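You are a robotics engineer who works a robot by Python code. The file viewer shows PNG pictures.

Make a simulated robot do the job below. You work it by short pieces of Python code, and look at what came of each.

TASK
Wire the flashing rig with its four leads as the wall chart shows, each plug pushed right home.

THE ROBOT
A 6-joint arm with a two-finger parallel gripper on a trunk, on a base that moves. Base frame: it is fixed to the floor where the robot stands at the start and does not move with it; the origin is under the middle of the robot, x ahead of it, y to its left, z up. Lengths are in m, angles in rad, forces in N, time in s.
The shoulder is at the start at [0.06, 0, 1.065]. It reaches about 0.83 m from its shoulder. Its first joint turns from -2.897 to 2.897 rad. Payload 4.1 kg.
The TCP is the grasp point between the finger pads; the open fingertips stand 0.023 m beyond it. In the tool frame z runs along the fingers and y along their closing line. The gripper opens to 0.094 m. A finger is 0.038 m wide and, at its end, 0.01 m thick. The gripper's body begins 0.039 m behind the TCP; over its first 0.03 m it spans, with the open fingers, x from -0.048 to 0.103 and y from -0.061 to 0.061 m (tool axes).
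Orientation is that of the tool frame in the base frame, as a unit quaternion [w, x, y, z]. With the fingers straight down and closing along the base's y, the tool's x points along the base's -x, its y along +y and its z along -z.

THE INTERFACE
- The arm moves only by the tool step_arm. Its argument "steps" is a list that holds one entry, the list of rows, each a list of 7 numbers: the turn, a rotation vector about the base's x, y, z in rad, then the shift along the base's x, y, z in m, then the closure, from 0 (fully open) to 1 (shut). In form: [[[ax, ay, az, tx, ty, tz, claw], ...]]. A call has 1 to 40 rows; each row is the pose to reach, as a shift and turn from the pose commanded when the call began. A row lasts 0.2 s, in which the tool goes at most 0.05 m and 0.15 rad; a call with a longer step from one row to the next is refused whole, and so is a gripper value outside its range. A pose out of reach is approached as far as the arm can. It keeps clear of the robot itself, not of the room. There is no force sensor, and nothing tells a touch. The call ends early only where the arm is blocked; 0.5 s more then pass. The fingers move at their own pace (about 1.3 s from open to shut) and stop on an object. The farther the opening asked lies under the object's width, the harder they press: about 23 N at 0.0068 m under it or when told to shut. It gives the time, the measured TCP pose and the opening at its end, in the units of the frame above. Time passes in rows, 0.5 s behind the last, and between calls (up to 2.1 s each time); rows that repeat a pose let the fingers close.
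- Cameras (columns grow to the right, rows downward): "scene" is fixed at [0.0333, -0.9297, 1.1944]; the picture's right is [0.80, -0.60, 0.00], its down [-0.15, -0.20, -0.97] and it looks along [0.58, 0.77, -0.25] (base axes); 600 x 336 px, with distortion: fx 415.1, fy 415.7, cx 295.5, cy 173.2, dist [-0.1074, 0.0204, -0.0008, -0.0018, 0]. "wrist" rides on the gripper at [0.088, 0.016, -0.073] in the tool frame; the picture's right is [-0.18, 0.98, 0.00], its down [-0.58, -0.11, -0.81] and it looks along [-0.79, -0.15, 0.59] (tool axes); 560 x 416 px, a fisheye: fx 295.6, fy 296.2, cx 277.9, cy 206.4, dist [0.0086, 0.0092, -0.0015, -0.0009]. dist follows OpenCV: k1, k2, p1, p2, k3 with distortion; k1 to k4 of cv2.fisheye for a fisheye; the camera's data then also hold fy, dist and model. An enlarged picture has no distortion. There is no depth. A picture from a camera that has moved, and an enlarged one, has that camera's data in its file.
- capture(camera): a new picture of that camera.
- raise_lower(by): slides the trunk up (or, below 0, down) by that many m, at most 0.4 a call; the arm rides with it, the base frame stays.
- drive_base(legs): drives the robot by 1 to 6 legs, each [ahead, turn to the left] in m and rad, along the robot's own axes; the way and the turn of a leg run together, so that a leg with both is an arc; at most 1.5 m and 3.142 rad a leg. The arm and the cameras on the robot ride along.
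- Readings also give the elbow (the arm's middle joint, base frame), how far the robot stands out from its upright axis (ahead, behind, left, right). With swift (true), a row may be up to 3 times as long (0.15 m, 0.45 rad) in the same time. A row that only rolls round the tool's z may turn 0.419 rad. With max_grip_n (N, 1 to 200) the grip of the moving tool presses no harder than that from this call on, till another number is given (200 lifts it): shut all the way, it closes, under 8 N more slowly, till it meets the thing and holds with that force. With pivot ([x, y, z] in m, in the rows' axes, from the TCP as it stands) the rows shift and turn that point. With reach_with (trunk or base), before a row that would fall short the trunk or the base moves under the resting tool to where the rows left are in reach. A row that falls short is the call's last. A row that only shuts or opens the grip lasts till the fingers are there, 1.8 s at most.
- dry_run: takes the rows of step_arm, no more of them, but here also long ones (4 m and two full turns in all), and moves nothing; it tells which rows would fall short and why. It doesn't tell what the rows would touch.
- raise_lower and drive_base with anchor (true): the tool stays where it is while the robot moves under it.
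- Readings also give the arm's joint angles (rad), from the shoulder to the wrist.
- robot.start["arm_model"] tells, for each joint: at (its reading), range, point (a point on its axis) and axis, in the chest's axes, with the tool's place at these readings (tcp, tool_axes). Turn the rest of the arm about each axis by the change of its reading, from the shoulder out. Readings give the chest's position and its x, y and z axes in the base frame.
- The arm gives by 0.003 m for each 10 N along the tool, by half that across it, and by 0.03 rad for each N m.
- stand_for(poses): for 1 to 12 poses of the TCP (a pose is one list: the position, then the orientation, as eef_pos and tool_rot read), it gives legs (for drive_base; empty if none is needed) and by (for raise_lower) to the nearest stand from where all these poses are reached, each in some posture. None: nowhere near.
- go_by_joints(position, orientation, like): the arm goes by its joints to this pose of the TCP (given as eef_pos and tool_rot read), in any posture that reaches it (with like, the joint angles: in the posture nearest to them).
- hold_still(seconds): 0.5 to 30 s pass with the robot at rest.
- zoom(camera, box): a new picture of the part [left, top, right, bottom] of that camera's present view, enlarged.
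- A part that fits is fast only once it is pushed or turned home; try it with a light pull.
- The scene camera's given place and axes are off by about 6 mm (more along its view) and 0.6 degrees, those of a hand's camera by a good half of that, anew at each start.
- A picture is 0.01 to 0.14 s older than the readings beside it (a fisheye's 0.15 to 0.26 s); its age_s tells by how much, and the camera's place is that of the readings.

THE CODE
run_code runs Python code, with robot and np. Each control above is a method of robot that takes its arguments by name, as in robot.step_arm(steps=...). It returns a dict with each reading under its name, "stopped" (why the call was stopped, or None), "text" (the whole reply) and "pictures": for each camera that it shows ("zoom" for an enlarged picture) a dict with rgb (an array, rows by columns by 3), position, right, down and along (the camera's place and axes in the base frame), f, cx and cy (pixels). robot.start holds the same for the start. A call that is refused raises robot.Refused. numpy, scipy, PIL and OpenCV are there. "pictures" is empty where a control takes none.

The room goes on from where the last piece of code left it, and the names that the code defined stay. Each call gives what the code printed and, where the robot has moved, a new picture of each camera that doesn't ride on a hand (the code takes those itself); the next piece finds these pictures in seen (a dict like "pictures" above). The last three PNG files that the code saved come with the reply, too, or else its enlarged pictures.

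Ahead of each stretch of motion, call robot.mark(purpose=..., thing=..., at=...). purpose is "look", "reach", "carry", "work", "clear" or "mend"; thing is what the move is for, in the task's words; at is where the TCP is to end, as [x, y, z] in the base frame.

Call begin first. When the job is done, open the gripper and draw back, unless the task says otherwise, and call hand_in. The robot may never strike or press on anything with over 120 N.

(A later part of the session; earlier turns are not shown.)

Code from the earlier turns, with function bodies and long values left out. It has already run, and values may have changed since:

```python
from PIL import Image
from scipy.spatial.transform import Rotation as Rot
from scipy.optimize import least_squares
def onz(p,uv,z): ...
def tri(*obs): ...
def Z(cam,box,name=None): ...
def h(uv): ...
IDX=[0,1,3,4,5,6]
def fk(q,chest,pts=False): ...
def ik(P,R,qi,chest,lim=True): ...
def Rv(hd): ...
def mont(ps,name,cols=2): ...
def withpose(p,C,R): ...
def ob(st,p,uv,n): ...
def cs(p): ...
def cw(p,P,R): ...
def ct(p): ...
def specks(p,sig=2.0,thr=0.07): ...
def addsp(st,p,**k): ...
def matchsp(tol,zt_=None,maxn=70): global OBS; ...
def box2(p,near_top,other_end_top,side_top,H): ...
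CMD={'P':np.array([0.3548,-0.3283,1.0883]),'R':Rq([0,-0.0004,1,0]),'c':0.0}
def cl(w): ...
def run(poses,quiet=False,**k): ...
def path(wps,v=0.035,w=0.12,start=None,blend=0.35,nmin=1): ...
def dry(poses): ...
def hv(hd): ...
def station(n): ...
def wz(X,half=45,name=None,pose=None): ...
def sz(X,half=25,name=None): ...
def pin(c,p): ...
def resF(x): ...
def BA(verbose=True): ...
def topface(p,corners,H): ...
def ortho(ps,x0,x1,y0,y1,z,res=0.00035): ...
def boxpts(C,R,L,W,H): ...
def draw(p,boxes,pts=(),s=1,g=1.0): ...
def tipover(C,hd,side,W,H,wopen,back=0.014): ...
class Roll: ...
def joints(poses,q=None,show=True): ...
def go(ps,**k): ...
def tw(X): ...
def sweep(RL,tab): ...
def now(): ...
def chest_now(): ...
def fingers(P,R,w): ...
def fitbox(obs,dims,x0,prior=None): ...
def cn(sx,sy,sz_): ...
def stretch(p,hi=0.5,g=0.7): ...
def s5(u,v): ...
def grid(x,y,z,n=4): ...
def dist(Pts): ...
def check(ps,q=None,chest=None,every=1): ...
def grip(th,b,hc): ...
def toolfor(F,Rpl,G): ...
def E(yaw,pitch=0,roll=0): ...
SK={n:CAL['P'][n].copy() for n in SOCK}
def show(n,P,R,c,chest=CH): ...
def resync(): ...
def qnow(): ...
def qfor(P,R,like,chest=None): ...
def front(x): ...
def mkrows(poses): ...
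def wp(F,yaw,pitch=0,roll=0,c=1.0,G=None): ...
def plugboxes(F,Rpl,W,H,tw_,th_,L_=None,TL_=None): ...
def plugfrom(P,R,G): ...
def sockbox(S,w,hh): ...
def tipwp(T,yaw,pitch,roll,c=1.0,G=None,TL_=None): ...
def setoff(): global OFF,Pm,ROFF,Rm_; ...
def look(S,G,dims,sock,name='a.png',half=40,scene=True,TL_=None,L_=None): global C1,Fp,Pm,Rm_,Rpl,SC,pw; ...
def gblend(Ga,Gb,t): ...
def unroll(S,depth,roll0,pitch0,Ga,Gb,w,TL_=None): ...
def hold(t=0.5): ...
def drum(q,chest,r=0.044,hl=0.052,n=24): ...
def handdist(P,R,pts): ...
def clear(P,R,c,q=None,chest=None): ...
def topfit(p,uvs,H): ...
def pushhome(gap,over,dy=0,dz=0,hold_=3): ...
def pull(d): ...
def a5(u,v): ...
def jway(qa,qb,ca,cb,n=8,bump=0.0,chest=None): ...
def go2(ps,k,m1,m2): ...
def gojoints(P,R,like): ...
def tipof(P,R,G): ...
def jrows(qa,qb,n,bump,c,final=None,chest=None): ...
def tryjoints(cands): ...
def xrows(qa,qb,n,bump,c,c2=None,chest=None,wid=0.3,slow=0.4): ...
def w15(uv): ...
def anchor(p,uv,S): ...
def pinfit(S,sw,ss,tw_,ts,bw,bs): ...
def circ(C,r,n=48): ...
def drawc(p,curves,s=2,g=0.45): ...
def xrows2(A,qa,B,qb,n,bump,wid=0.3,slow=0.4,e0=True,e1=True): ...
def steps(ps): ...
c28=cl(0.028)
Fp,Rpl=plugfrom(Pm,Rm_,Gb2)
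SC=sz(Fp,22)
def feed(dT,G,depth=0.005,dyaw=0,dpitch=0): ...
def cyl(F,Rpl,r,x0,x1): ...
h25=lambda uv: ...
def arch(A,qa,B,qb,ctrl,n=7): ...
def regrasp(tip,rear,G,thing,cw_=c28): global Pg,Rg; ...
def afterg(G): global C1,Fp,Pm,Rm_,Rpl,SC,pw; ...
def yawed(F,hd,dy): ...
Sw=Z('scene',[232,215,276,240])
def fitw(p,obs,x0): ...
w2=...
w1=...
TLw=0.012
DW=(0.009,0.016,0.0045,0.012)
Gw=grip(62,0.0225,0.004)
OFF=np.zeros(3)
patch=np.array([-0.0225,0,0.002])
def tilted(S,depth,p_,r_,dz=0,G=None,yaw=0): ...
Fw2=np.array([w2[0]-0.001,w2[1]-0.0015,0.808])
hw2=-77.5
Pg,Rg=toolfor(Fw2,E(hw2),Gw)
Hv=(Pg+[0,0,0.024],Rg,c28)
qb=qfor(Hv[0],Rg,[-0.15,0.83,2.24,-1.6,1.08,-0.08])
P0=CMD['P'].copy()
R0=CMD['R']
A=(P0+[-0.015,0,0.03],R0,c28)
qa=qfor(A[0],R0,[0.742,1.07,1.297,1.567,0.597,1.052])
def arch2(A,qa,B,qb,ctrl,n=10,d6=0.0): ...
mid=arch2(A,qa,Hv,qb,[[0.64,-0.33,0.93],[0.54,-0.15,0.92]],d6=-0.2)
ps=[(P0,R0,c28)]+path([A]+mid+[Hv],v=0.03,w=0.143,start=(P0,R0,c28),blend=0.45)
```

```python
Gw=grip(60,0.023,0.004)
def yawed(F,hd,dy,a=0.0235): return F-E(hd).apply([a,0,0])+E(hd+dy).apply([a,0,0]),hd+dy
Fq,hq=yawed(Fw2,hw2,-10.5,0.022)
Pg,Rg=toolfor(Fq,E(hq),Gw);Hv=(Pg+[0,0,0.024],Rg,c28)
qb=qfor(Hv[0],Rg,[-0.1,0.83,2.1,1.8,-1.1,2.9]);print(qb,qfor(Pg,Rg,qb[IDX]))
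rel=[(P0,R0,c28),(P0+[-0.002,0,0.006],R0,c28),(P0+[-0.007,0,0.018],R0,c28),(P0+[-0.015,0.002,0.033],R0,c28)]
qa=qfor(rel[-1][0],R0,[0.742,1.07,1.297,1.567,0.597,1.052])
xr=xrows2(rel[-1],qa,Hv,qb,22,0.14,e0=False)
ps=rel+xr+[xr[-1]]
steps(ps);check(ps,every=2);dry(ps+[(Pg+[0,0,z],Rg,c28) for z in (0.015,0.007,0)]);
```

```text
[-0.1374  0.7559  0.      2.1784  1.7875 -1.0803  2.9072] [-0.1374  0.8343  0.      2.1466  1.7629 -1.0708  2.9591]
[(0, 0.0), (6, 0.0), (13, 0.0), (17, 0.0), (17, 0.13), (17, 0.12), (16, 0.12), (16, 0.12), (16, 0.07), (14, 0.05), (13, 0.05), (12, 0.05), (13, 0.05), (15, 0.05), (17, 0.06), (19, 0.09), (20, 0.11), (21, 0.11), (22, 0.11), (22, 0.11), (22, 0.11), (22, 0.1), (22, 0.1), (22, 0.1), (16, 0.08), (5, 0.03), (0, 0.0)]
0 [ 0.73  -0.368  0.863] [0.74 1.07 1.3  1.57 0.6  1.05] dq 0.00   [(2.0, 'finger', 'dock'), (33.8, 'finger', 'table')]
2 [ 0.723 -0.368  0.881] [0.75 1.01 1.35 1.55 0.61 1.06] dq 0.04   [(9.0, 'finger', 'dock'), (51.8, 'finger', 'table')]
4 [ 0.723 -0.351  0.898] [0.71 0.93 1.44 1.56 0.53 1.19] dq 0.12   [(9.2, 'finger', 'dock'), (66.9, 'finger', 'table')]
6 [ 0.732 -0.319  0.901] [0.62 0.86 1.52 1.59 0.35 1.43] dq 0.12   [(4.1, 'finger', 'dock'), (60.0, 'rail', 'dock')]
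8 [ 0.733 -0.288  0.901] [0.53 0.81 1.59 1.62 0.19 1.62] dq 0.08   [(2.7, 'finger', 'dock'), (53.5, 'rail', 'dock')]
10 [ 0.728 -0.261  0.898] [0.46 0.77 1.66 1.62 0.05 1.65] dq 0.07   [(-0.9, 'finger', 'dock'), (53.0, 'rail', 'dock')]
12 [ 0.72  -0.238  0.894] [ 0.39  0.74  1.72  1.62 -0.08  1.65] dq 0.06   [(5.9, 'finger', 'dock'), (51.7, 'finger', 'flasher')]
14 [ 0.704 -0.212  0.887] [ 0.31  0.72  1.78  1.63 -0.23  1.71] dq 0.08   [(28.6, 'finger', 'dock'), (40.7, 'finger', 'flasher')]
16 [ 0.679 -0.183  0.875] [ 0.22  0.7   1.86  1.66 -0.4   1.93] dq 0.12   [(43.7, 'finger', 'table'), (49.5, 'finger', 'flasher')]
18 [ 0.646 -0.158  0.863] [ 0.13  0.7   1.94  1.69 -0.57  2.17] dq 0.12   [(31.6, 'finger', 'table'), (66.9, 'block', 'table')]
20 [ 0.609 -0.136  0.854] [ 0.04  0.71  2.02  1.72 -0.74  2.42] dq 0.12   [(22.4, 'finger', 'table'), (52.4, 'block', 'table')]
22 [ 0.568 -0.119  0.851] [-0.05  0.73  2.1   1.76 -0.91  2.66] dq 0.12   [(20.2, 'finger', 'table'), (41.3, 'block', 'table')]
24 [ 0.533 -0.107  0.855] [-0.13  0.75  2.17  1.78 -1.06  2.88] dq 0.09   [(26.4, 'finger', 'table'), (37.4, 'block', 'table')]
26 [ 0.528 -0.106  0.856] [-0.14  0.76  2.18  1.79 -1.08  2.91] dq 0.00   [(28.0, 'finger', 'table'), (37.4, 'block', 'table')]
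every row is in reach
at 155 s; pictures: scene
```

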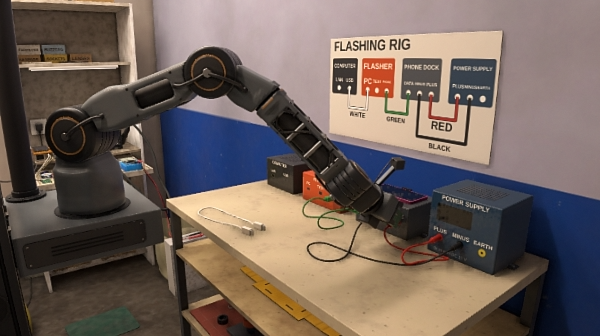

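```python
from math import comb
def xrows3(A,qa,B,qb,n,ctrl,wid=0.3,slow=0.4,e0=True,e1=True):
    """wrist joints run across J6=0, the TCP runs on a Bezier curve"""
    chest=chest_now();C=[A[0]]+[np.array(c,float) for c in ctrl]+[B[0]];m=len(C)-1
    T=np.linspace(0,1,401);j6=qa[5]+(qb[5]-qa[5])*T
    s=np.r_[0,np.cumsum(np.clip((np.abs(j6[1:])/wid)**2,0,1))];s/=s[-1]
    tau=np.r_[0,np.cumsum(1+slow*np.exp(-(j6[1:]/0.15)**2))];tau/=tau[-1]
    ea=min(0.5,2.0/n) if e0 else 0;eb=min(0.5,2.0/n) if e1 else 0
    tt=np.linspace(0,1,401);vel=np.minimum(np.minimum(tt/ea if ea else 1+0*tt,(1-tt)/eb if eb else 1+0*tt),1);pr=np.r_[0,np.cumsum((vel[1:]+vel[:-1])/2)];pr/=pr[-1]
    out=[];x=qa[[0,1,3]]
    for i in range(n):
        u=np.interp((i+1)/n,tt,pr);t=np.interp(u,tau,T);q=qa+(qb-qa)*t;ss=np.interp(t,T,s)
        q[[4,6]]=qa[[4,6]]+(qb[[4,6]]-qa[[4,6]])*ss
        P=sum(comb(m,k)*u**k*(1-u)**(m-k)*C[k] for k in range(m+1))
        def f(x): q[[0,1,3]]=x;return fk(q,chest)[0]-P
        x=least_squares(f,x).x;f(x);out.append((P,fk(q,chest)[1],A[2]+(B[2]-A[2])*t))
    out[-1]=B;return out
xr=xrows3(rel[-1],qa,Hv,qb,21,[[0.66,-0.33,0.93],[0.54,-0.14,0.915]],e0=False)
ps=rel+xr+[xr[-1]]
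steps(ps);check(ps,every=2);dry(ps+[(Pg+[0,0,z],Rg,c28) for z in (0.015,0.007,0)]);
```

```text
[(0, 0.0), (6, 0.0), (13, 0.0), (17, 0.0), (12, 0.16), (13, 0.16), (15, 0.15), (16, 0.14), (18, 0.08), (19, 0.06), (20, 0.06), (20, 0.06), (20, 0.06), (21, 0.06), (20, 0.07), (20, 0.1), (20, 0.1), (19, 0.1), (18, 0.1), (16, 0.1), (15, 0.1), (14, 0.11), (12, 0.11), (8, 0.09), (3, 0.03), (0, 0.0)]
0 [ 0.73  -0.368  0.863] [0.74 1.07 1.3  1.57 0.6  1.05] dq 0.00   [(2.0, 'finger', 'dock'), (33.8, 'finger', 'table')]
2 [ 0.723 -0.368  0.881] [0.75 1.01 1.35 1.55 0.61 1.06] dq 0.04   [(9.0, 'finger', 'dock'), (51.8, 'finger', 'table')]
4 [ 0.707 -0.359  0.901] [0.74 0.9  1.48 1.56 0.52 1.19] dq 0.13   [(24.9, 'finger', 'dock'), (69.6, 'finger', 'table')]
6 [ 0.687 -0.34   0.908] [0.69 0.78 1.64 1.59 0.34 1.45] dq 0.13   [(41.6, 'finger', 'dock'), (74.2, 'finger', 'table')]
8 [ 0.664 -0.315  0.912] [0.63 0.68 1.78 1.62 0.17 1.62] dq 0.08   [(62.2, 'finger', 'dock'), (78.4, 'finger', 'table')]
10 [ 0.641 -0.285  0.914] [0.56 0.59 1.91 1.62 0.03 1.65] dq 0.07   [(81.9, 'finger', 'table'), (85.1, 'finger', 'dock')]
12 [ 0.617 -0.252  0.913] [ 0.49  0.52  2.02  1.62 -0.11  1.66] dq 0.07   [(82.5, 'finger', 'table'), (108.9, 'finger', 'dock')]
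14 [ 0.594 -0.218  0.908] [ 0.38  0.47  2.12  1.63 -0.27  1.76] dq 0.09   [(76.5, 'finger', 'table'), (118.6, 'block', 'table')]
16 [ 0.573 -0.186  0.902] [ 0.26  0.46  2.2   1.67 -0.45  2.01] dq 0.13   [(69.2, 'finger', 'table'), (109.5, 'block', 'table')]
18 [ 0.554 -0.156  0.892] [ 0.14  0.49  2.24  1.7  -0.63  2.27] dq 0.13   [(59.2, 'finger', 'table'), (94.7, 'block', 'table')]
20 [ 0.54  -0.131  0.88 ] [ 0.01  0.57  2.25  1.74 -0.81  2.52] dq 0.13   [(47.3, 'finger', 'table'), (74.6, 'block', 'table')]
22 [ 0.53  -0.112  0.864] [-0.1   0.68  2.21  1.77 -0.99  2.78] dq 0.13   [(34.4, 'finger', 'table'), (50.4, 'block', 'table')]
24 [ 0.528 -0.106  0.856] [-0.14  0.76  2.18  1.79 -1.08  2.91] dq 0.03   [(28.0, 'finger', 'table'), (37.4, 'block', 'table')]
25 [ 0.528 -0.106  0.856] [-0.14  0.76  2.18  1.79 -1.08  2.91] dq 0.00   [(28.0, 'finger', 'table'), (37.4, 'block', 'table')]
every row is in reach
at 155 s; pictures: scene
```

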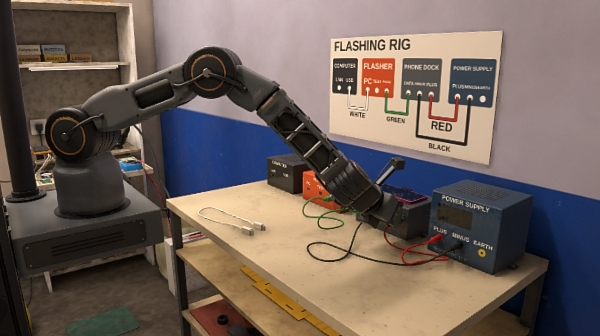

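```python
xr=xrows3(rel[-1],qa,Hv,qb,24,[[0.66,-0.33,0.93],[0.54,-0.14,0.915]],e0=False)
ps=rel+xr+[xr[-1]];steps(ps)
robot.mark(purpose='clear',thing='red plug in dock PLUS',at=[float(v) for v in rel[-1][0]])
r=go(ps[:1],quiet=True);print(r['opening'],r['time_s'])
robot.mark(purpose='reach',thing='first plug of the white lead',at=[float(v) for v in Pg])
go(ps[1:])
Pm,Rm_=now();print(Pm-CMD['P'],(Rm_*CMD['R'].inv()).as_rotvec())
C1=wz(Fw2+E(hw2).apply([-0.008,0,0]),55,pose=(Pm,Rm_));pw=cw(C1,Pm,Rm_)
mont([draw(pw,[],s=1.5,g=1.2),draw(pw,plugboxes(Fw2,E(hw2),*DW,None,TLw),s=1.5,g=1.2)],'a.png')
So=Z('scene',[300,170,500,280]);Image.fromarray(draw(cs(So),[],s=2.5,g=0.8)).save('b.png')
```

```text
[(0, 0.0), (6, 0.0), (13, 0.0), (17, 0.0), (10, 0.14), (11, 0.14), (13, 0.13), (14, 0.13), (15, 0.1), (16, 0.06), (16, 0.05), (17, 0.05), (17, 0.05), (18, 0.05), (18, 0.05), (18, 0.05), (18, 0.07), (17, 0.09), (17, 0.09), (16, 0.09), (16, 0.09), (15, 0.09), (14, 0.09), (13, 0.09), (11, 0.09), (10, 0.1), (7, 0.08), (2, 0.03), (0, 0.0)]
0.0276 155.9
t 161.7 stopped None rows 28 cmd [ 0.5277 -0.1057  0.856 ] meas-cmd mm [-1.3 -0.4  0.3] rot mrad [1.5 3.  4.2] fk-cmd [ 0.5 -0.3  0.5] [1.3 2.1 2.1] open 0.0276 q [-0.136, 0.754, 0.0, 2.178, 1.787, -1.079, 2.902] [-0.495, 0.095]
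[-0.0005 -0.0001  0.0011] [0.0013 0.0024 0.0028]
at 162 s; pictures: scene, a.png, b.png
```

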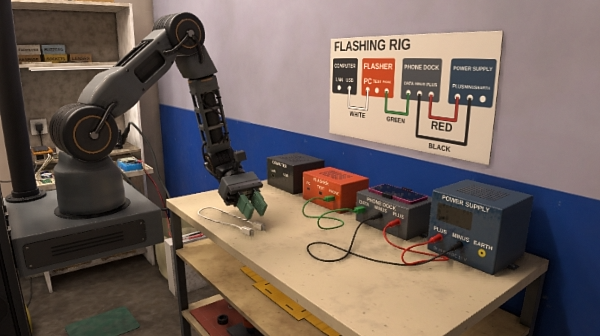

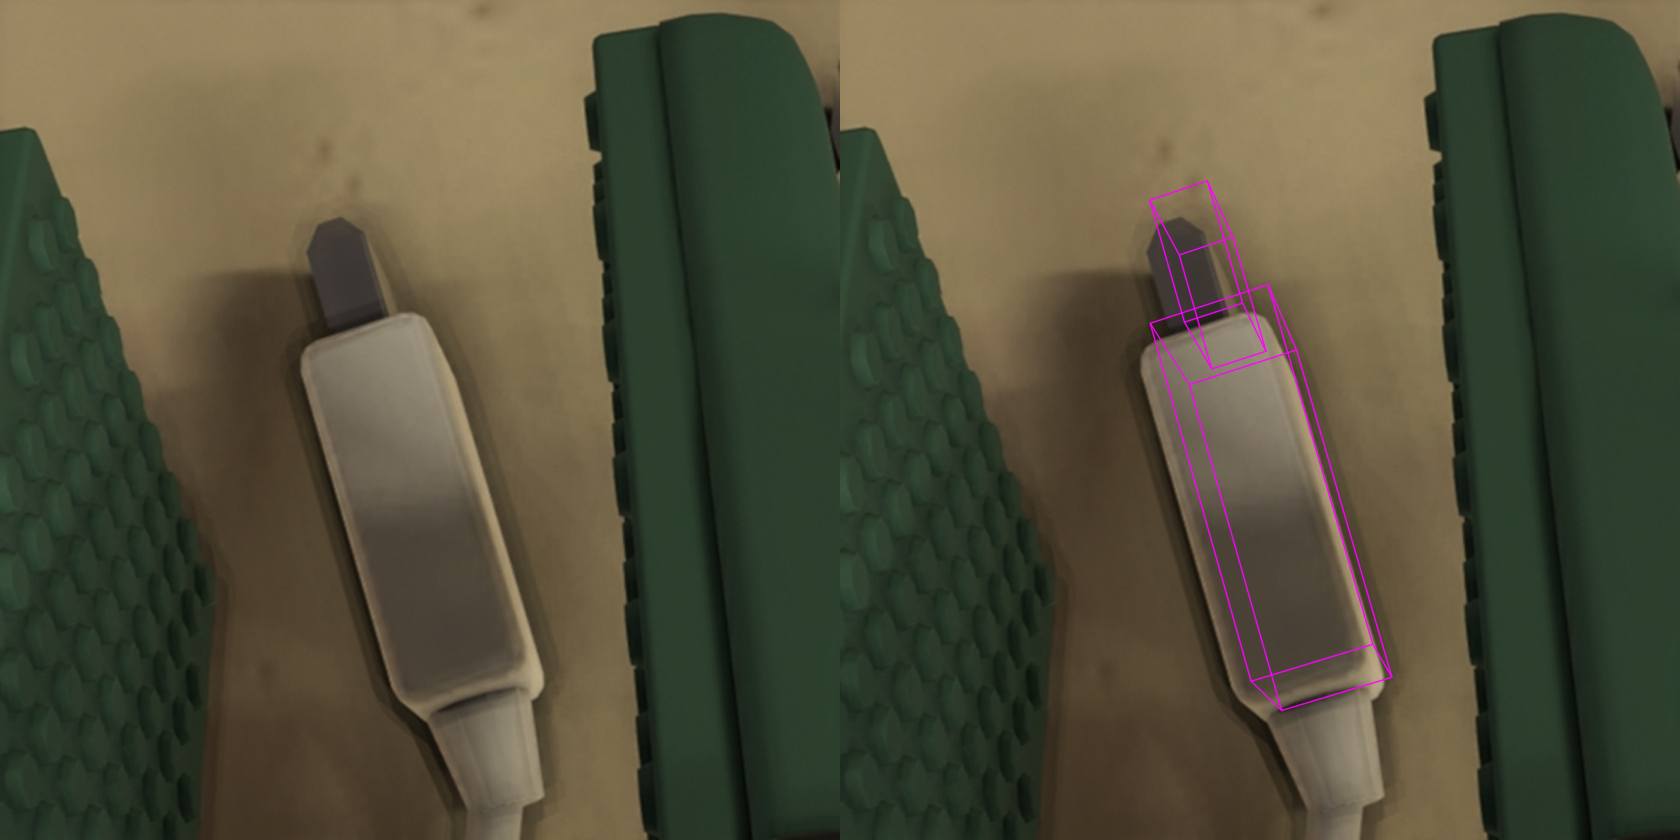

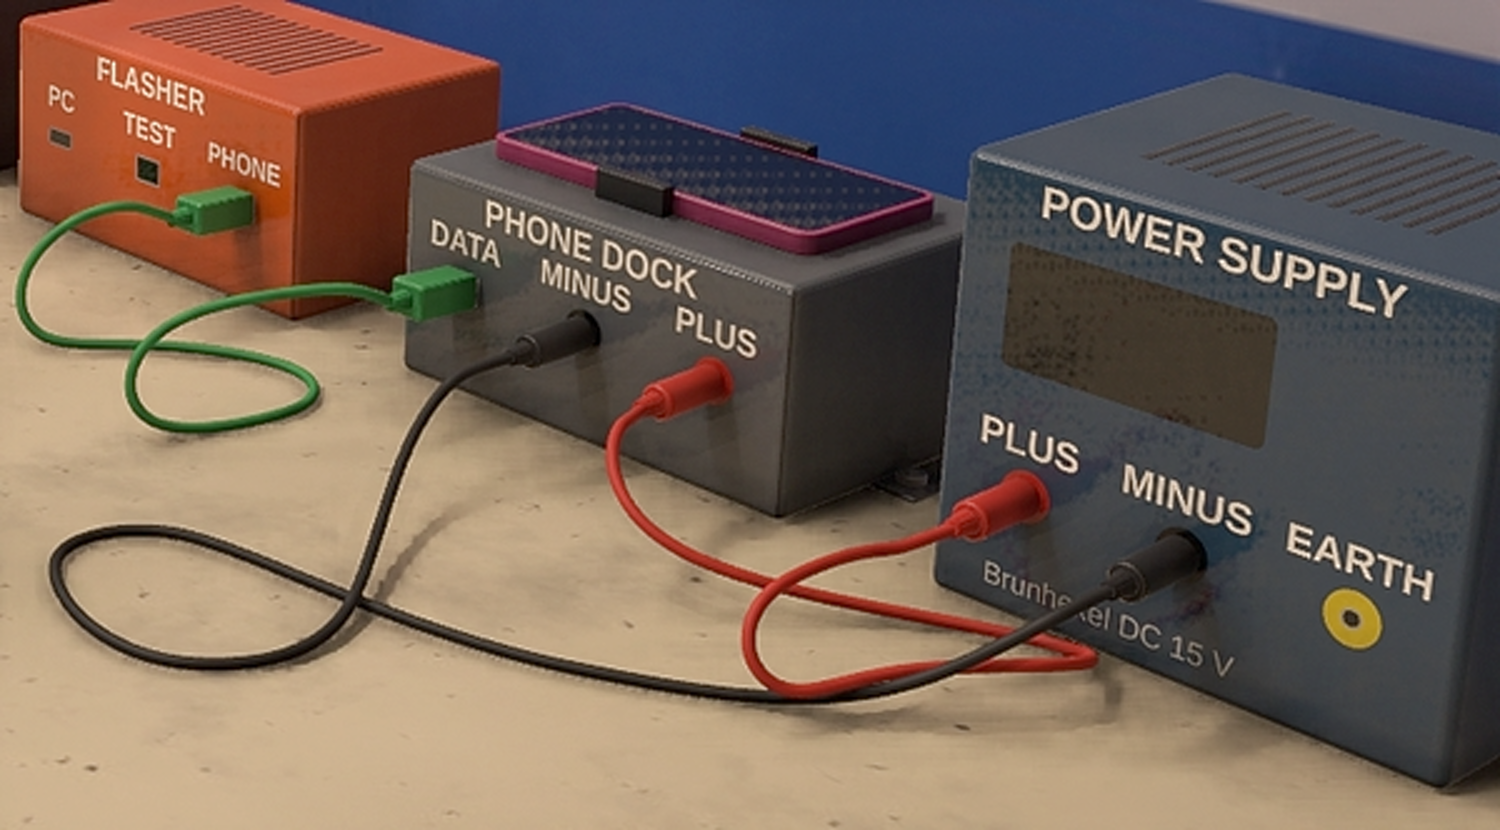

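```python
Ff,hd=topfit(pw,[w15(u) for u in [(397,707),(531,665),(421,308),(298,350)]],0.0155)
tp=onz(pw,w15((330,221)),0.8125);print(E(hd).inv().apply(tp-Ff))
sh=[onz(pw,w15(u),0.814) for u in [(307,253),(364,232)]];print([E(hd).inv().apply(x-Ff) for x in sh])
bt=onz(pw,w15((505,803)),0.808);print(E(hd).inv().apply(bt-Ff))
for uw,us in (((298,350),(855,232)),((421,308),(785,264)),((397,707),(650,163)),((531,665),(584,198))): print(tri((pw,w15(uw)),(cs(Sw),h(us))))
```

```text
L 0.0274 W 0.0100 0.0095 hd -77.1 [ 0.5337 -0.1369  0.8155]
[ 0.0098  0.0001 -0.003 ]
[array([ 0.0074,  0.0023, -0.0015]), array([ 0.0075, -0.0022, -0.0015])]
[-0.0354  0.0001 -0.0075]
(array([ 0.5383, -0.1356,  0.8165]), [0.0002, 0.0002])
(array([ 0.5292, -0.1379,  0.8162]), [0.0002, 0.0002])
(array([ 0.5325, -0.109 ,  0.8164]), [0.0002, 0.0002])
(array([ 0.5232, -0.1115,  0.8158]), [0.0006, 0.0006])
at 162 s; pictures: none, as the robot has not moved
```

```python
TLw=0.0099;DW=(0.0095,0.016,0.0045,0.012)
F=np.array([Ff[0],Ff[1],0.808]);setoff()
Fq,_=yawed(F,hd,hq-hd,0.021)
Pg,Rg=toolfor(Fq,E(hq),Gw);Pg=Pg-OFF*[1,1,0.5];Rg=CMD['R'];print(Pg-CMD['P'])
ps=path([(Pg,Rg,c28)],v=0.009)+[(Pg,Rg,1.0)]
check(ps,every=2)
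robot.mark(purpose='reach',thing='first plug of the white lead',at=[float(v) for v in Pg])
go(ps)
def afterw(G):
    global Pm,Rm_,Fp,Rpl,C1,pw,SC
    Pm,Rm_=now();print(Pm-CMD['P'],(Rm_*CMD['R'].inv()).as_rotvec())
    Fp,Rpl=plugfrom(Pm,Rm_,G);bx=plugboxes(Fp,Rpl,*DW,None,TLw)
    C1=wz(Fp+Rpl.apply([-0.006,0,0]),55,pose=(Pm,Rm_));pw=cw(C1,Pm,Rm_)
    mont([draw(pw,[],s=1.5,g=0.9),draw(pw,bx,s=1.5,g=0.9)],'a.png')
    SC=sz(Fp,22);Image.fromarray(draw(cs(SC),bx,s=2,g=0.9)).save('b.png')
afterw(Gw)
```

```text
[ 0.0014  0.0018 -0.0246]
0 [ 0.528 -0.106  0.854] [-0.14  0.76  2.18  1.79 -1.08  2.91] dq 0.01   [(25.9, 'finger', 'table'), (35.3, 'block', 'table')]
2 [ 0.529 -0.105  0.84 ] [-0.14  0.81  2.15  1.77 -1.07  2.94] dq 0.03   [(11.6, 'finger', 'table'), (21.0, 'block', 'table')]
4 [ 0.529 -0.104  0.831] [-0.14  0.84  2.14  1.77 -1.07  2.96] dq 0.01   [(3.4, 'finger', 'table'), (12.8, 'block', 'table')]
5 [ 0.529 -0.104  0.831] [-0.14  0.84  2.14  1.77 -1.07  2.96] dq 0.00   [(3.4, 'finger', 'table'), (12.8, 'block', 'table')]
t 163.9 stopped None rows 6 cmd [ 0.529  -0.1039  0.8314] meas-cmd mm [1.3 0.8 0.3] rot mrad [-3.5 -3.6  1.4] fk-cmd [ 0.5 -0.9 -0.5] [-2.2 -3.3  2.7] open 0.0094 q [-0.14, 0.84, 0.0, 2.14, 1.761, -1.073, 2.962] [-0.495, 0.095]
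[ 0.0004 -0.0001  0.0005] [-0.0027 -0.0034  0.0023]
at 164 s; pictures: scene, a.png, b.png
```

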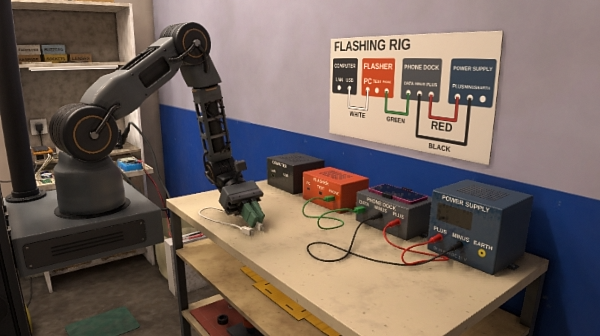

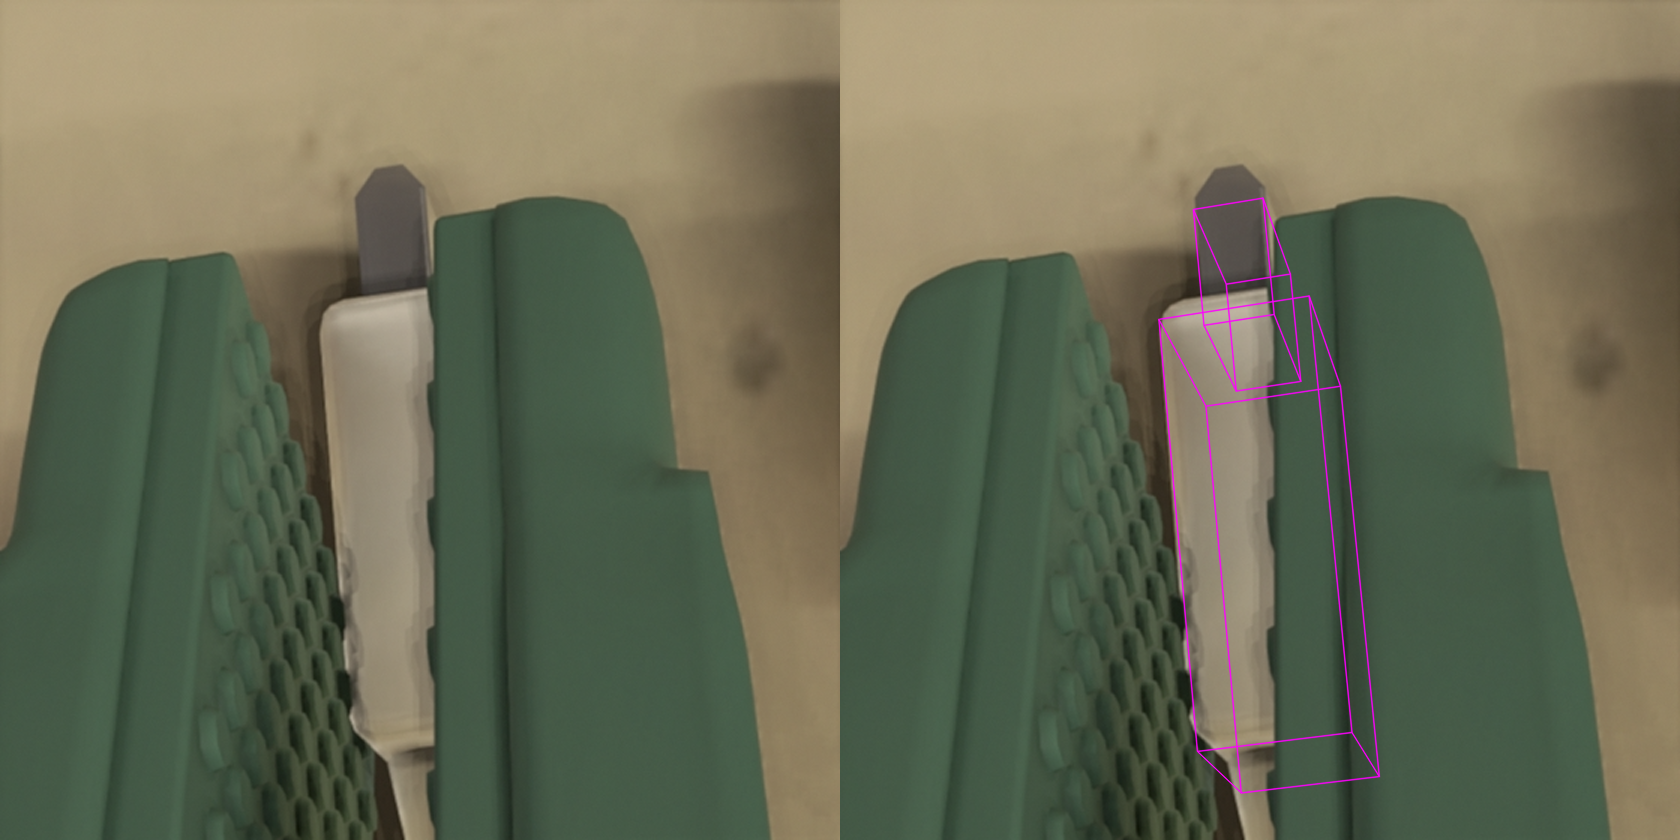

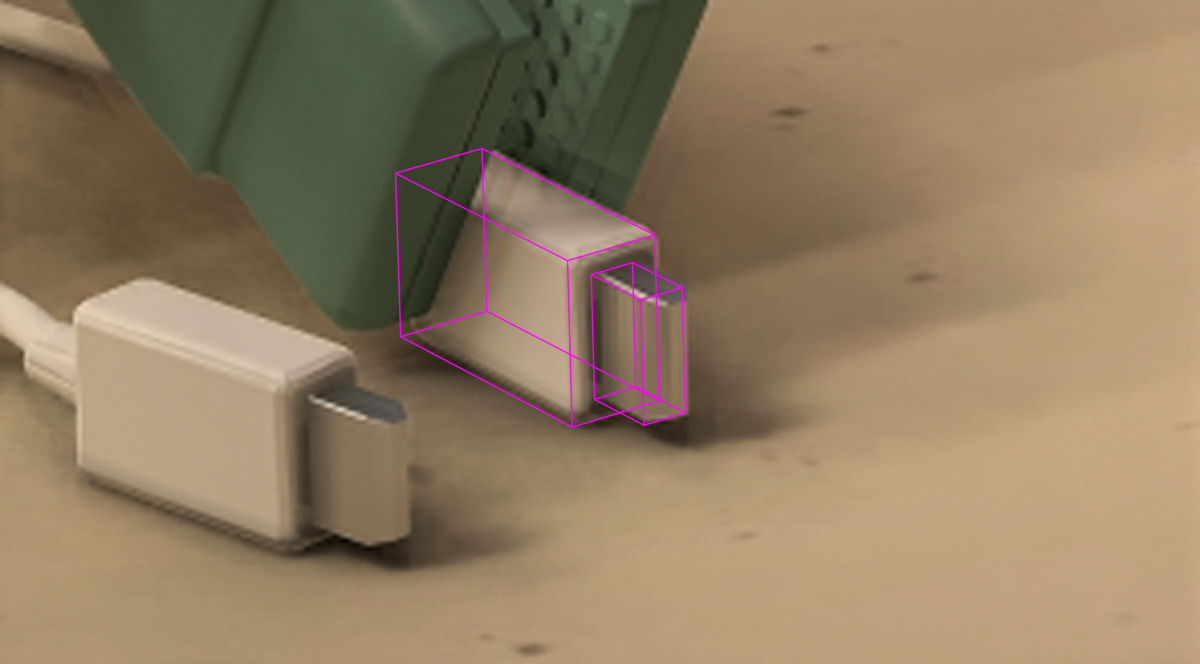

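```python
Gw=grip(60,0.0238,0.004);Gg=Gw;S=SK['PC'];OFF=np.array([-0.0005,0,0.0005]);ROFF=Rot.identity()
B=tipwp(S+[-0.013,0,0.007],0,8.0,-88,1.0,Gw,TLw);qb=qfor(B[0],B[1],[-0.19,1.04,1.89,0.71,-1.28,1.37]);print(qb)
P0=CMD['P'].copy();R0=CMD['R']
A=(P0+[0.001,0.001,0.02],R0,1.0);qa=qfor(A[0],R0,[-0.14,0.84,2.14,1.761,-1.073,2.962])
mid=arch(A,qa,B,qb,[[0.55,-0.09,0.895],[0.68,-0.02,0.90]],n=8)
ps=path([A]+mid+[B],v=0.025,w=0.13,blend=0.45)
ps.append(ps[-1]);print(len(ps))
steps(ps);check(ps,every=2);dry(ps)
def tipw(p,G=None): F_,R_=plugfrom(p[0],p[1],G or Gw);return F_+R_.apply([TLw,0,0]),R_.as_euler('ZYX',degrees=True)
for p in ps[::2]: print(*[np.round(x,3) for x in tipw(p)])
for p_,r_ in ((8,-90),(8,-88),(7.5,-87),(7,-87)):
    P,R,c=tipwp(S+[0.003,0,0],0,p_,r_,1.0,Gw,TLw);print(p_,r_,clear(P+OFF,R,0.9)[:3])
```

```text
[-0.2104  1.0053  0.      1.9412  0.7677 -1.29    1.3944]
21
[(6, 0.0), (15, 0.03), (9, 0.12), (10, 0.13), (11, 0.13), (12, 0.13), (13, 0.13), (14, 0.13), (14, 0.13), (15, 0.13), (15, 0.13), (15, 0.13), (15, 0.13), (14, 0.13), (14, 0.13), (13, 0.13), (12, 0.13), (11, 0.13), (8, 0.1), (3, 0.03), (0, 0.0)]
0 [ 0.529 -0.104  0.838] [-0.14  0.82  2.15  1.78 -1.07  2.94] dq 0.02   [(9.5, 'finger', 'table'), (18.9, 'block', 'table')]
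2 [ 0.537 -0.099  0.859] [-0.16  0.76  2.18  1.74 -1.1   2.81] dq 0.08   [(30.7, 'finger', 'table'), (37.0, 'block', 'table')]
4 [ 0.551 -0.091  0.871] [-0.19  0.74  2.19  1.64 -1.13  2.63] dq 0.09   [(41.7, 'finger', 'table'), (43.7, 'block', 'table')]
6 [ 0.571 -0.079  0.879] [-0.22  0.75  2.18  1.55 -1.16  2.45] dq 0.09   [(48.8, 'block', 'table'), (50.3, 'finger', 'table')]
8 [ 0.596 -0.066  0.884] [-0.24  0.76  2.15  1.45 -1.18  2.26] dq 0.10   [(52.0, 'rail', 'table'), (52.2, 'block', 'table')]
10 [ 0.622 -0.052  0.886] [-0.25  0.79  2.11  1.34 -1.2   2.07] dq 0.09   [(47.9, 'rail', 'table'), (52.6, 'body', 'table')]
12 [ 0.648 -0.038  0.884] [-0.26  0.83  2.06  1.22 -1.21  1.88] dq 0.09   [(42.0, 'rail', 'table'), (46.2, 'body', 'table')]
14 [ 0.672 -0.025  0.878] [-0.25  0.88  2.02  1.09 -1.23  1.71] dq 0.09   [(34.1, 'rail', 'table'), (37.9, 'body', 'table')]
16 [ 0.692 -0.015  0.867] [-0.24  0.94  1.97  0.93 -1.26  1.55] dq 0.08   [(24.2, 'rail', 'table'), (27.6, 'body', 'table')]
18 [ 0.705 -0.009  0.855] [-0.21  1.    1.95  0.79 -1.29  1.41] dq 0.06   [(13.3, 'rail', 'table'), (16.4, 'body', 'table')]
20 [ 0.707 -0.008  0.853] [-0.21  1.01  1.94  0.77 -1.29  1.39] dq 0.00   [(10.7, 'rail', 'table'), (13.7, 'body', 'table')]
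every row is in reach
[ 0.531 -0.148  0.814] [-88.   0.   0.]
[ 0.541 -0.144  0.837] [-81.242  -1.592  -5.17 ]
[ 0.561 -0.135  0.85 ] [-69.688  -3.396 -14.379]
[ 0.587 -0.123  0.861] [-58.209  -4.322 -24.111]
[ 0.617 -0.109  0.868] [-46.956  -4.323 -34.255]
[ 0.648 -0.092  0.871] [-36.107  -3.393 -44.695]
[ 0.679 -0.075  0.871] [-25.841  -1.583 -55.33 ]
[ 0.708 -0.059  0.867] [-16.322   1.002 -66.101]
[ 0.732 -0.044  0.859] [ -7.687   4.213 -77.001]
[ 0.748 -0.033  0.848] [ -0.919   7.462 -86.64 ]
[ 0.751 -0.032  0.846] [  0.   8. -88.]
8 -90 [(1.9, 'rail', 'table'), (4.5, 'body', 'table'), (9.4, 'finger', 'flasher')]
8 -88 [(4.2, 'rail', 'table'), (7.2, 'body', 'table'), (9.2, 'finger', 'flasher')]
7.5 -87 [(4.8, 'rail', 'table'), (7.8, 'body', 'table'), (9.3, 'finger', 'flasher')]
7 -87 [(4.2, 'rail', 'table'), (7.1, 'body', 'table'), (9.5, 'finger', 'flasher')]
at 164 s; pictures: scene
```

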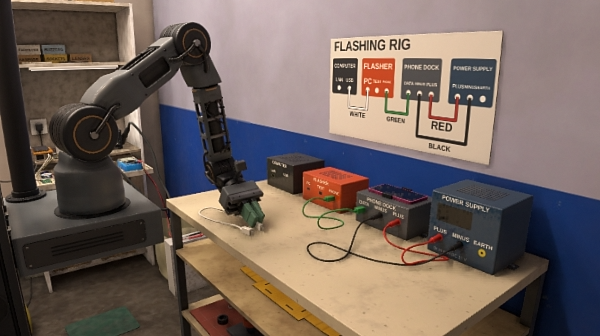

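```python
B=tipwp(S+[-0.013,0,0.006],0,5.8,-87,1.0,Gw,TLw);qb=qfor(B[0],B[1],[-0.19,1.04,1.89,0.71,-1.28,1.37])
mid=arch(A,qa,B,qb,[[0.55,-0.09,0.895],[0.68,-0.02,0.90]],n=8)
ps=path([A]+mid+[B],v=0.025,w=0.125,blend=0.45);ps.append(ps[-1])
check(ps[-4:],q=qb)
robot.mark(purpose='carry',thing='white plug to flasher PC',at=[float(v) for v in B[0]])
go(ps)
So=Z('scene',[170,140,370,250]);Image.fromarray(draw(cs(So),[],s=2.5,g=0.9)).save('c.png')
SW=(0.0142,0.0067)
look(S,Gw,DW,SW,TL_=TLw)
```

```text
0 [ 0.7   -0.011  0.858] [-0.23  0.99  1.95  0.84 -1.3   1.51] dq 0.08   [(14.4, 'rail', 'table'), (17.1, 'body', 'table')]
1 [ 0.705 -0.009  0.853] [-0.21  1.02  1.94  0.78 -1.32  1.46] dq 0.06   [(9.9, 'rail', 'table'), (12.5, 'body', 'table')]
2 [ 0.707 -0.008  0.851] [-0.21  1.02  1.93  0.76 -1.32  1.44] dq 0.02   [(8.2, 'rail', 'table'), (10.8, 'body', 'table')]
3 [ 0.707 -0.008  0.851] [-0.21  1.02  1.93  0.76 -1.32  1.44] dq 0.00   [(8.2, 'rail', 'table'), (10.8, 'body', 'table')]
t 168.7 stopped None rows 22 cmd [ 0.7069 -0.0081  0.8509] meas-cmd mm [-0.8  0.8 -1.2] rot mrad [-0.2  3.9  2.6] fk-cmd [ 0.   0.1 -2.1] [-1.4  3.2  0. ] open 0.0094 q [-0.211, 1.03, 0.0, 1.929, 0.761, -1.321, 1.436] [-0.495, 0.095]
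off [-0.0007  0.0006 -0.0011] tip-S [-0.0132  0.0006  0.0042] [  0.0463   5.9976 -87.0585]
at 169 s; pictures: scene, c.png, a.png, b.png
```

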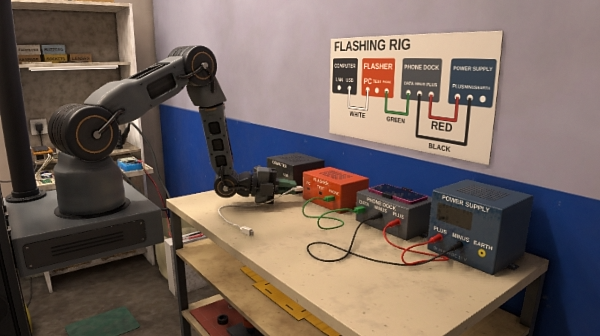

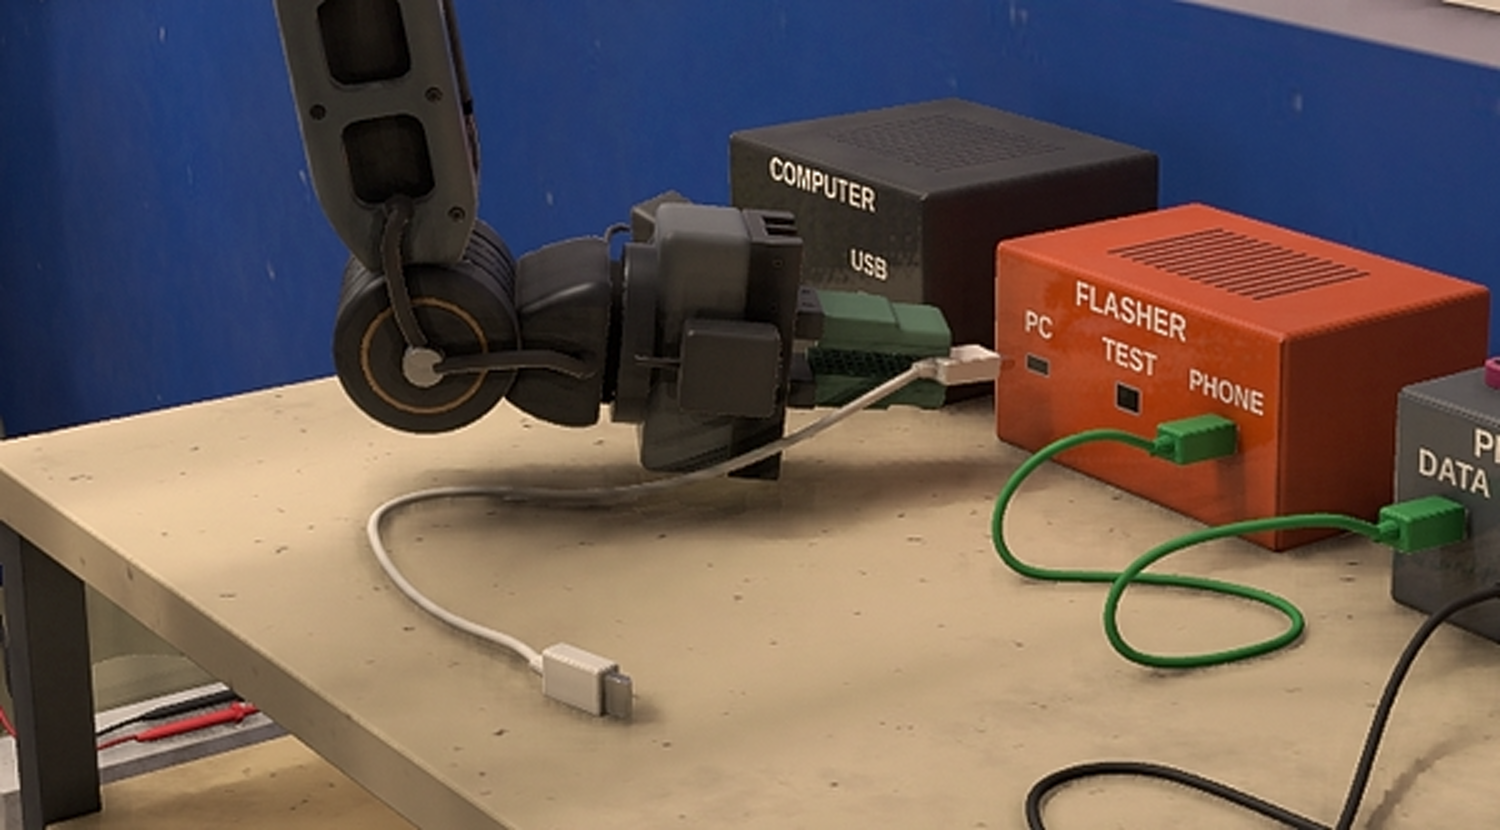

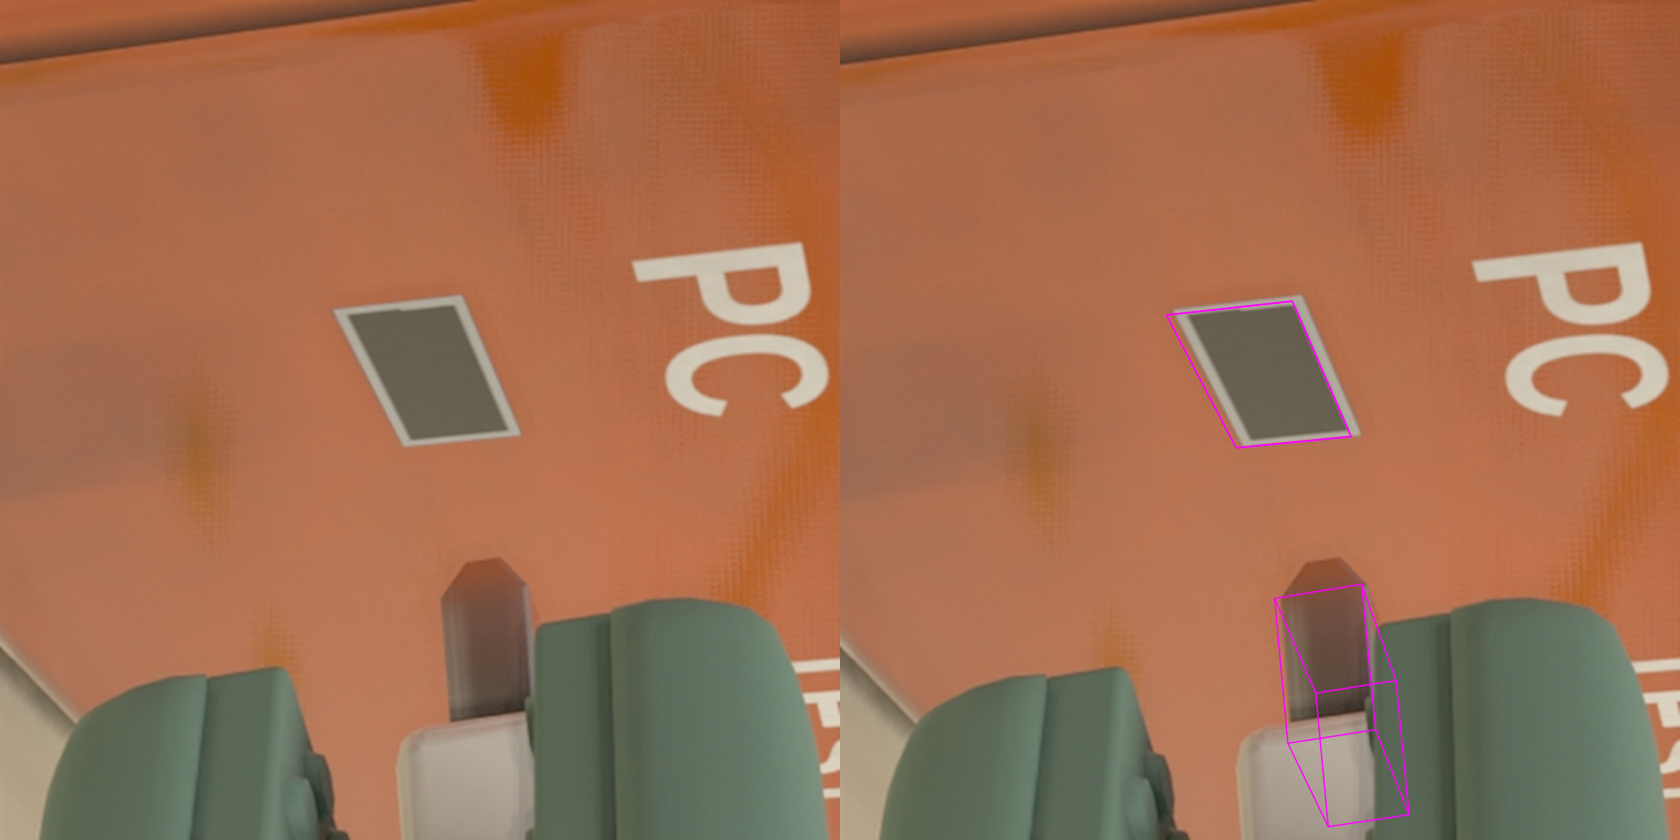

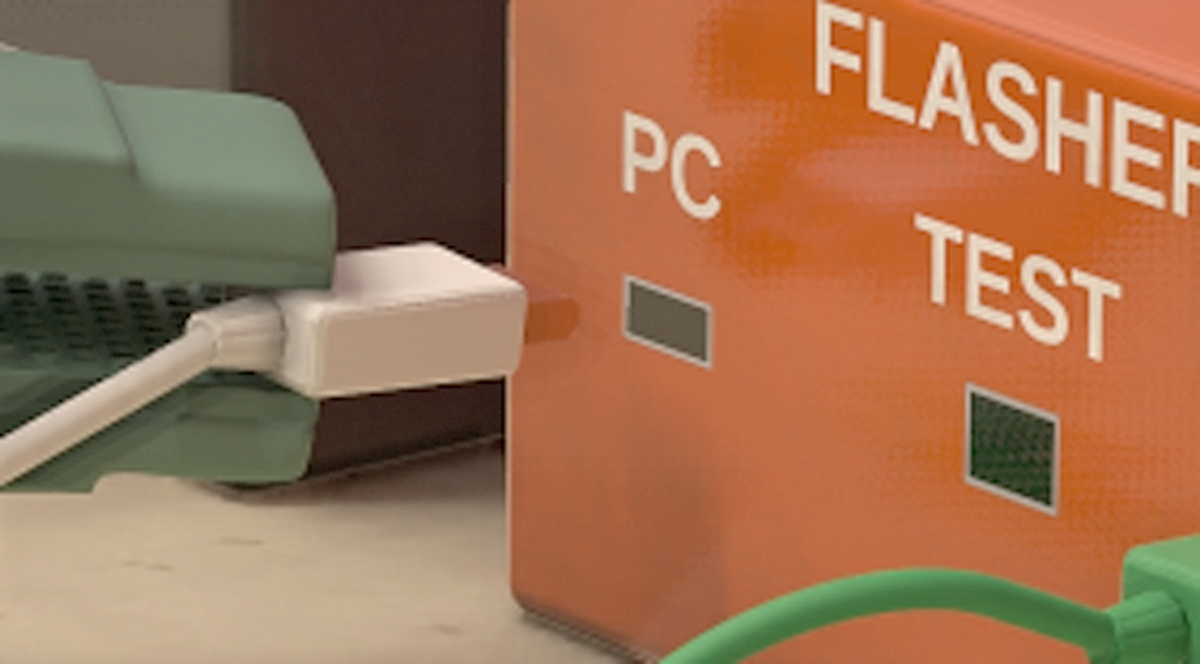

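```python
def flatfit(S,sw,ss,ow,os_):
    pw_,e1=anchor(cw(C1,Pm,Rm_),w15(sw),S);pc_,e2=anchor(cs(SC),h(ss),S)
    obs=[(pw_,w15(uv),np.array(l)*1e-3) for uv,l in ow]+[(pc_,h(uv),np.array(l)*1e-3) for uv,l in os_]
    e0=Rpl.as_euler('ZYX',degrees=True)
    x=fitbox(obs,None,np.r_[Fp,e0],lambda x:(x[3:]-e0)/np.array([3.0,1.0,1.0]))
    T=x[:3]+E(*x[3:]).apply([TLw,0,0]);print('shifts',e1,e2,'tip-S',T-S,'ypr',x[3:])
    bx=plugboxes(x[:3],E(*x[3:]),*DW,None,TLw)+[sockbox(S,*SW)]
    Image.fromarray(draw(pw_,bx,s=1.5,g=0.7)).save('a.png');Image.fromarray(draw(pc_,bx,s=2,g=0.8)).save('b.png')
    return T-S,x
dT,xf=flatfit(S,(431,374),(667,321),
 [((441,601),(7.6,2.25,6)),((526,585),(7.6,-2.25,6)),((451,721),(1.0,2.25,6)),((397,735),(0,4.75,8))],
 [((317,315),(-27.2,-4.5,-7.7)),((312,398),(-27.2,4.5,-7.7)),((527,289),(-0.3,-4.5,-7.7)),((520,374),(-0.3,4.5,-7.7)),((432,240),(-0.3,-4.5,7.7))])
```

```text
fit [  0.7395  -0.0303   0.845    0.567    5.1216 -86.6588] res [-0.  -0.4  0.4 -0.  -0.   0.4 -0.2 -0.   0.7 -0.6 -0.5 -0.  -0.  -0.2 -0.7 -0.4  0.4  1.4  0.2 -0.9  0.4]
shifts [-0.0002  0.     -0.0005] [-0.0001  0.0001  0.    ] tip-S [-0.0138  0.0018  0.0044] ypr [  0.567    5.1216 -86.6588]
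at 169 s; pictures: a.png, b.png
```

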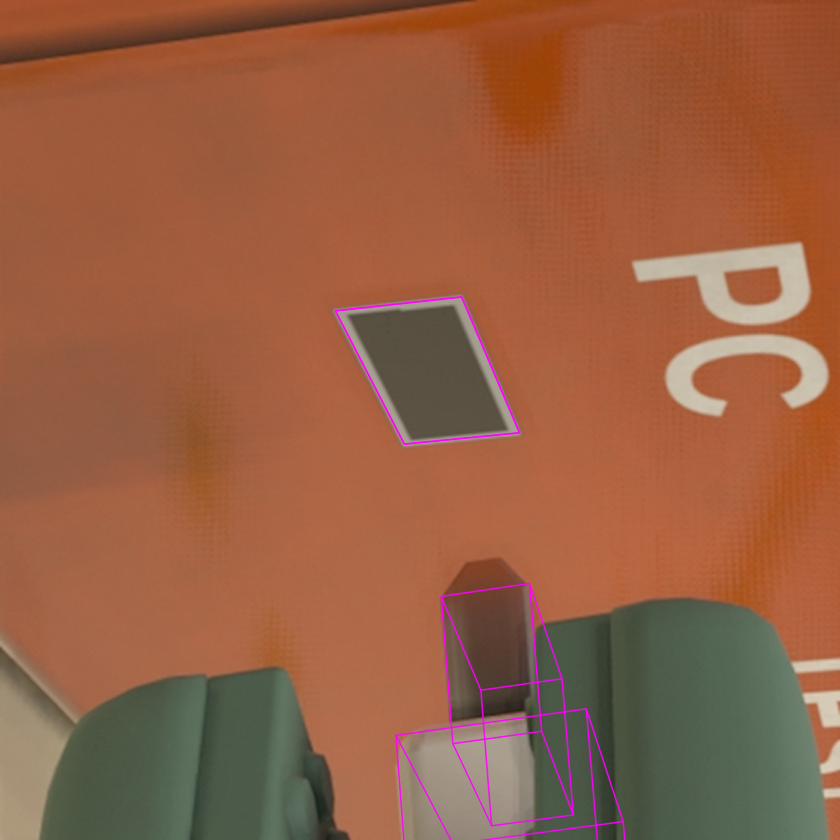

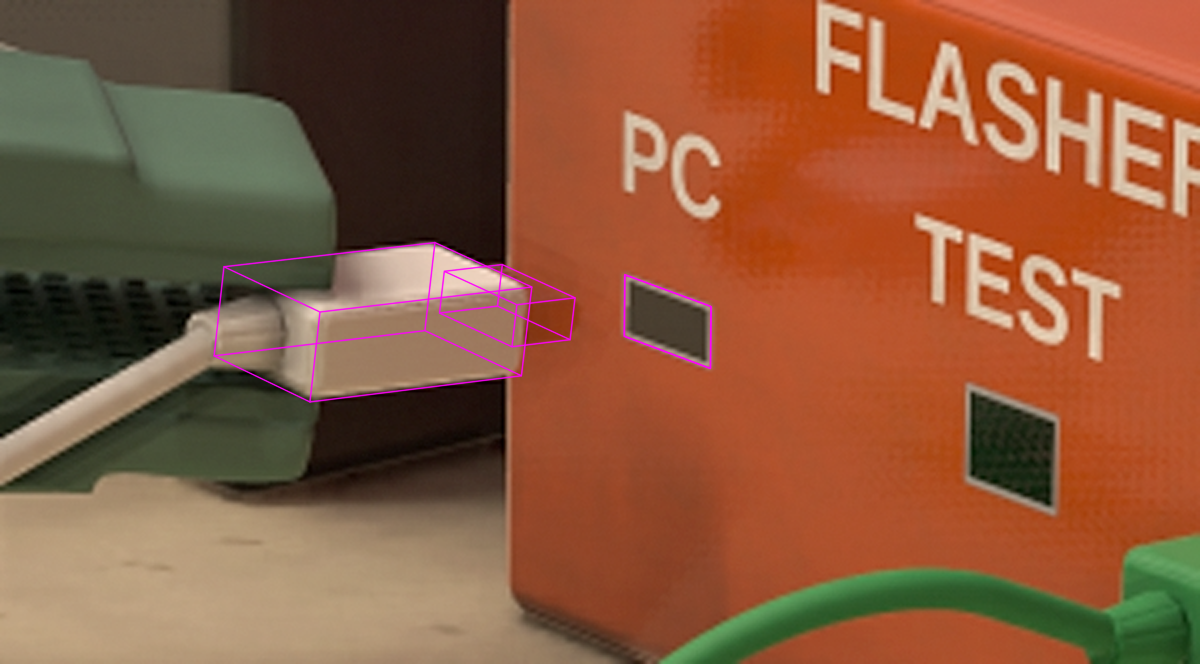

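```python
def feedw(dT,depth=0.005,dyaw=0):
    T0=tipw((CMD['P'],CMD['R']))[0];Sc=T0-dT;dR=E(dyaw);R1=dR*CMD['R'];arm=dR.apply(CMD['P']-T0)
    f=lambda d:(Sc+[d,0,0.0001-max(d,0)*0.05]+arm,R1,1.0)
    return path([f(-0.006),f(-0.002)],v=0.006,w=0.1)+[f(d) for d in (0.0005,0.003,depth,depth)]
setoff()
ps=feedw(dT,0.005,-0.4)
for p in ps: print(np.round(p[0],4),clear(p[0]+OFF,ROFF*p[1],0.9)[:2])
robot.mark(purpose='carry',thing='white plug into flasher PC',at=[float(v) for v in ps[-1][0]])
go(ps)
Sh=Z('scene',[230,180,300,219]);Image.fromarray(draw(cs(Sh),[],s=2,g=0.6)).save('c.png')
look(S,Gw,DW,SW,TL_=TLw)
```

```text
[ 0.7078 -0.0083  0.8504] [(6.6, 'rail', 'table'), (9.2, 'body', 'table')]
[ 0.7107 -0.0088  0.8489] [(5.1, 'rail', 'table'), (7.7, 'body', 'table')]
[ 0.7145 -0.0095  0.8469] [(3.1, 'rail', 'table'), (5.7, 'body', 'table')]
[ 0.7177 -0.0096  0.8466] [(2.8, 'rail', 'table'), (5.4, 'body', 'table')]
[ 0.7188 -0.0096  0.8466] [(2.8, 'rail', 'table'), (5.4, 'body', 'table')]
[ 0.7213 -0.0096  0.8466] [(2.8, 'rail', 'table'), (5.4, 'body', 'table')]
[ 0.7238 -0.0096  0.8465] [(2.7, 'rail', 'table'), (5.3, 'body', 'table')]
[ 0.7258 -0.0096  0.8464] [(2.6, 'rail', 'table'), (5.2, 'body', 'table')]
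[ 0.7258 -0.0096  0.8464] [(2.6, 'rail', 'table'), (5.2, 'body', 'table')]
t 170.6 stopped None rows 9 cmd [ 0.7258 -0.0096  0.8464] meas-cmd mm [-2.5  1.8 -0.6] rot mrad [-1.4  2.4 -4.9] fk-cmd [-1.2 -0.1 -1.8] [-2.   4.3 -6.9] open 0.0094 q [-0.202, 1.061, 0.0, 1.852, 0.775, -1.288, 1.401] [-0.495, 0.095]
off [-0.0021  0.0007 -0.0007] tip-S [ 0.0041 -0.0014  0.0001] [ -0.7701   6.0097 -87.1061]
at 171 s; pictures: scene, c.png, a.png, b.png
```

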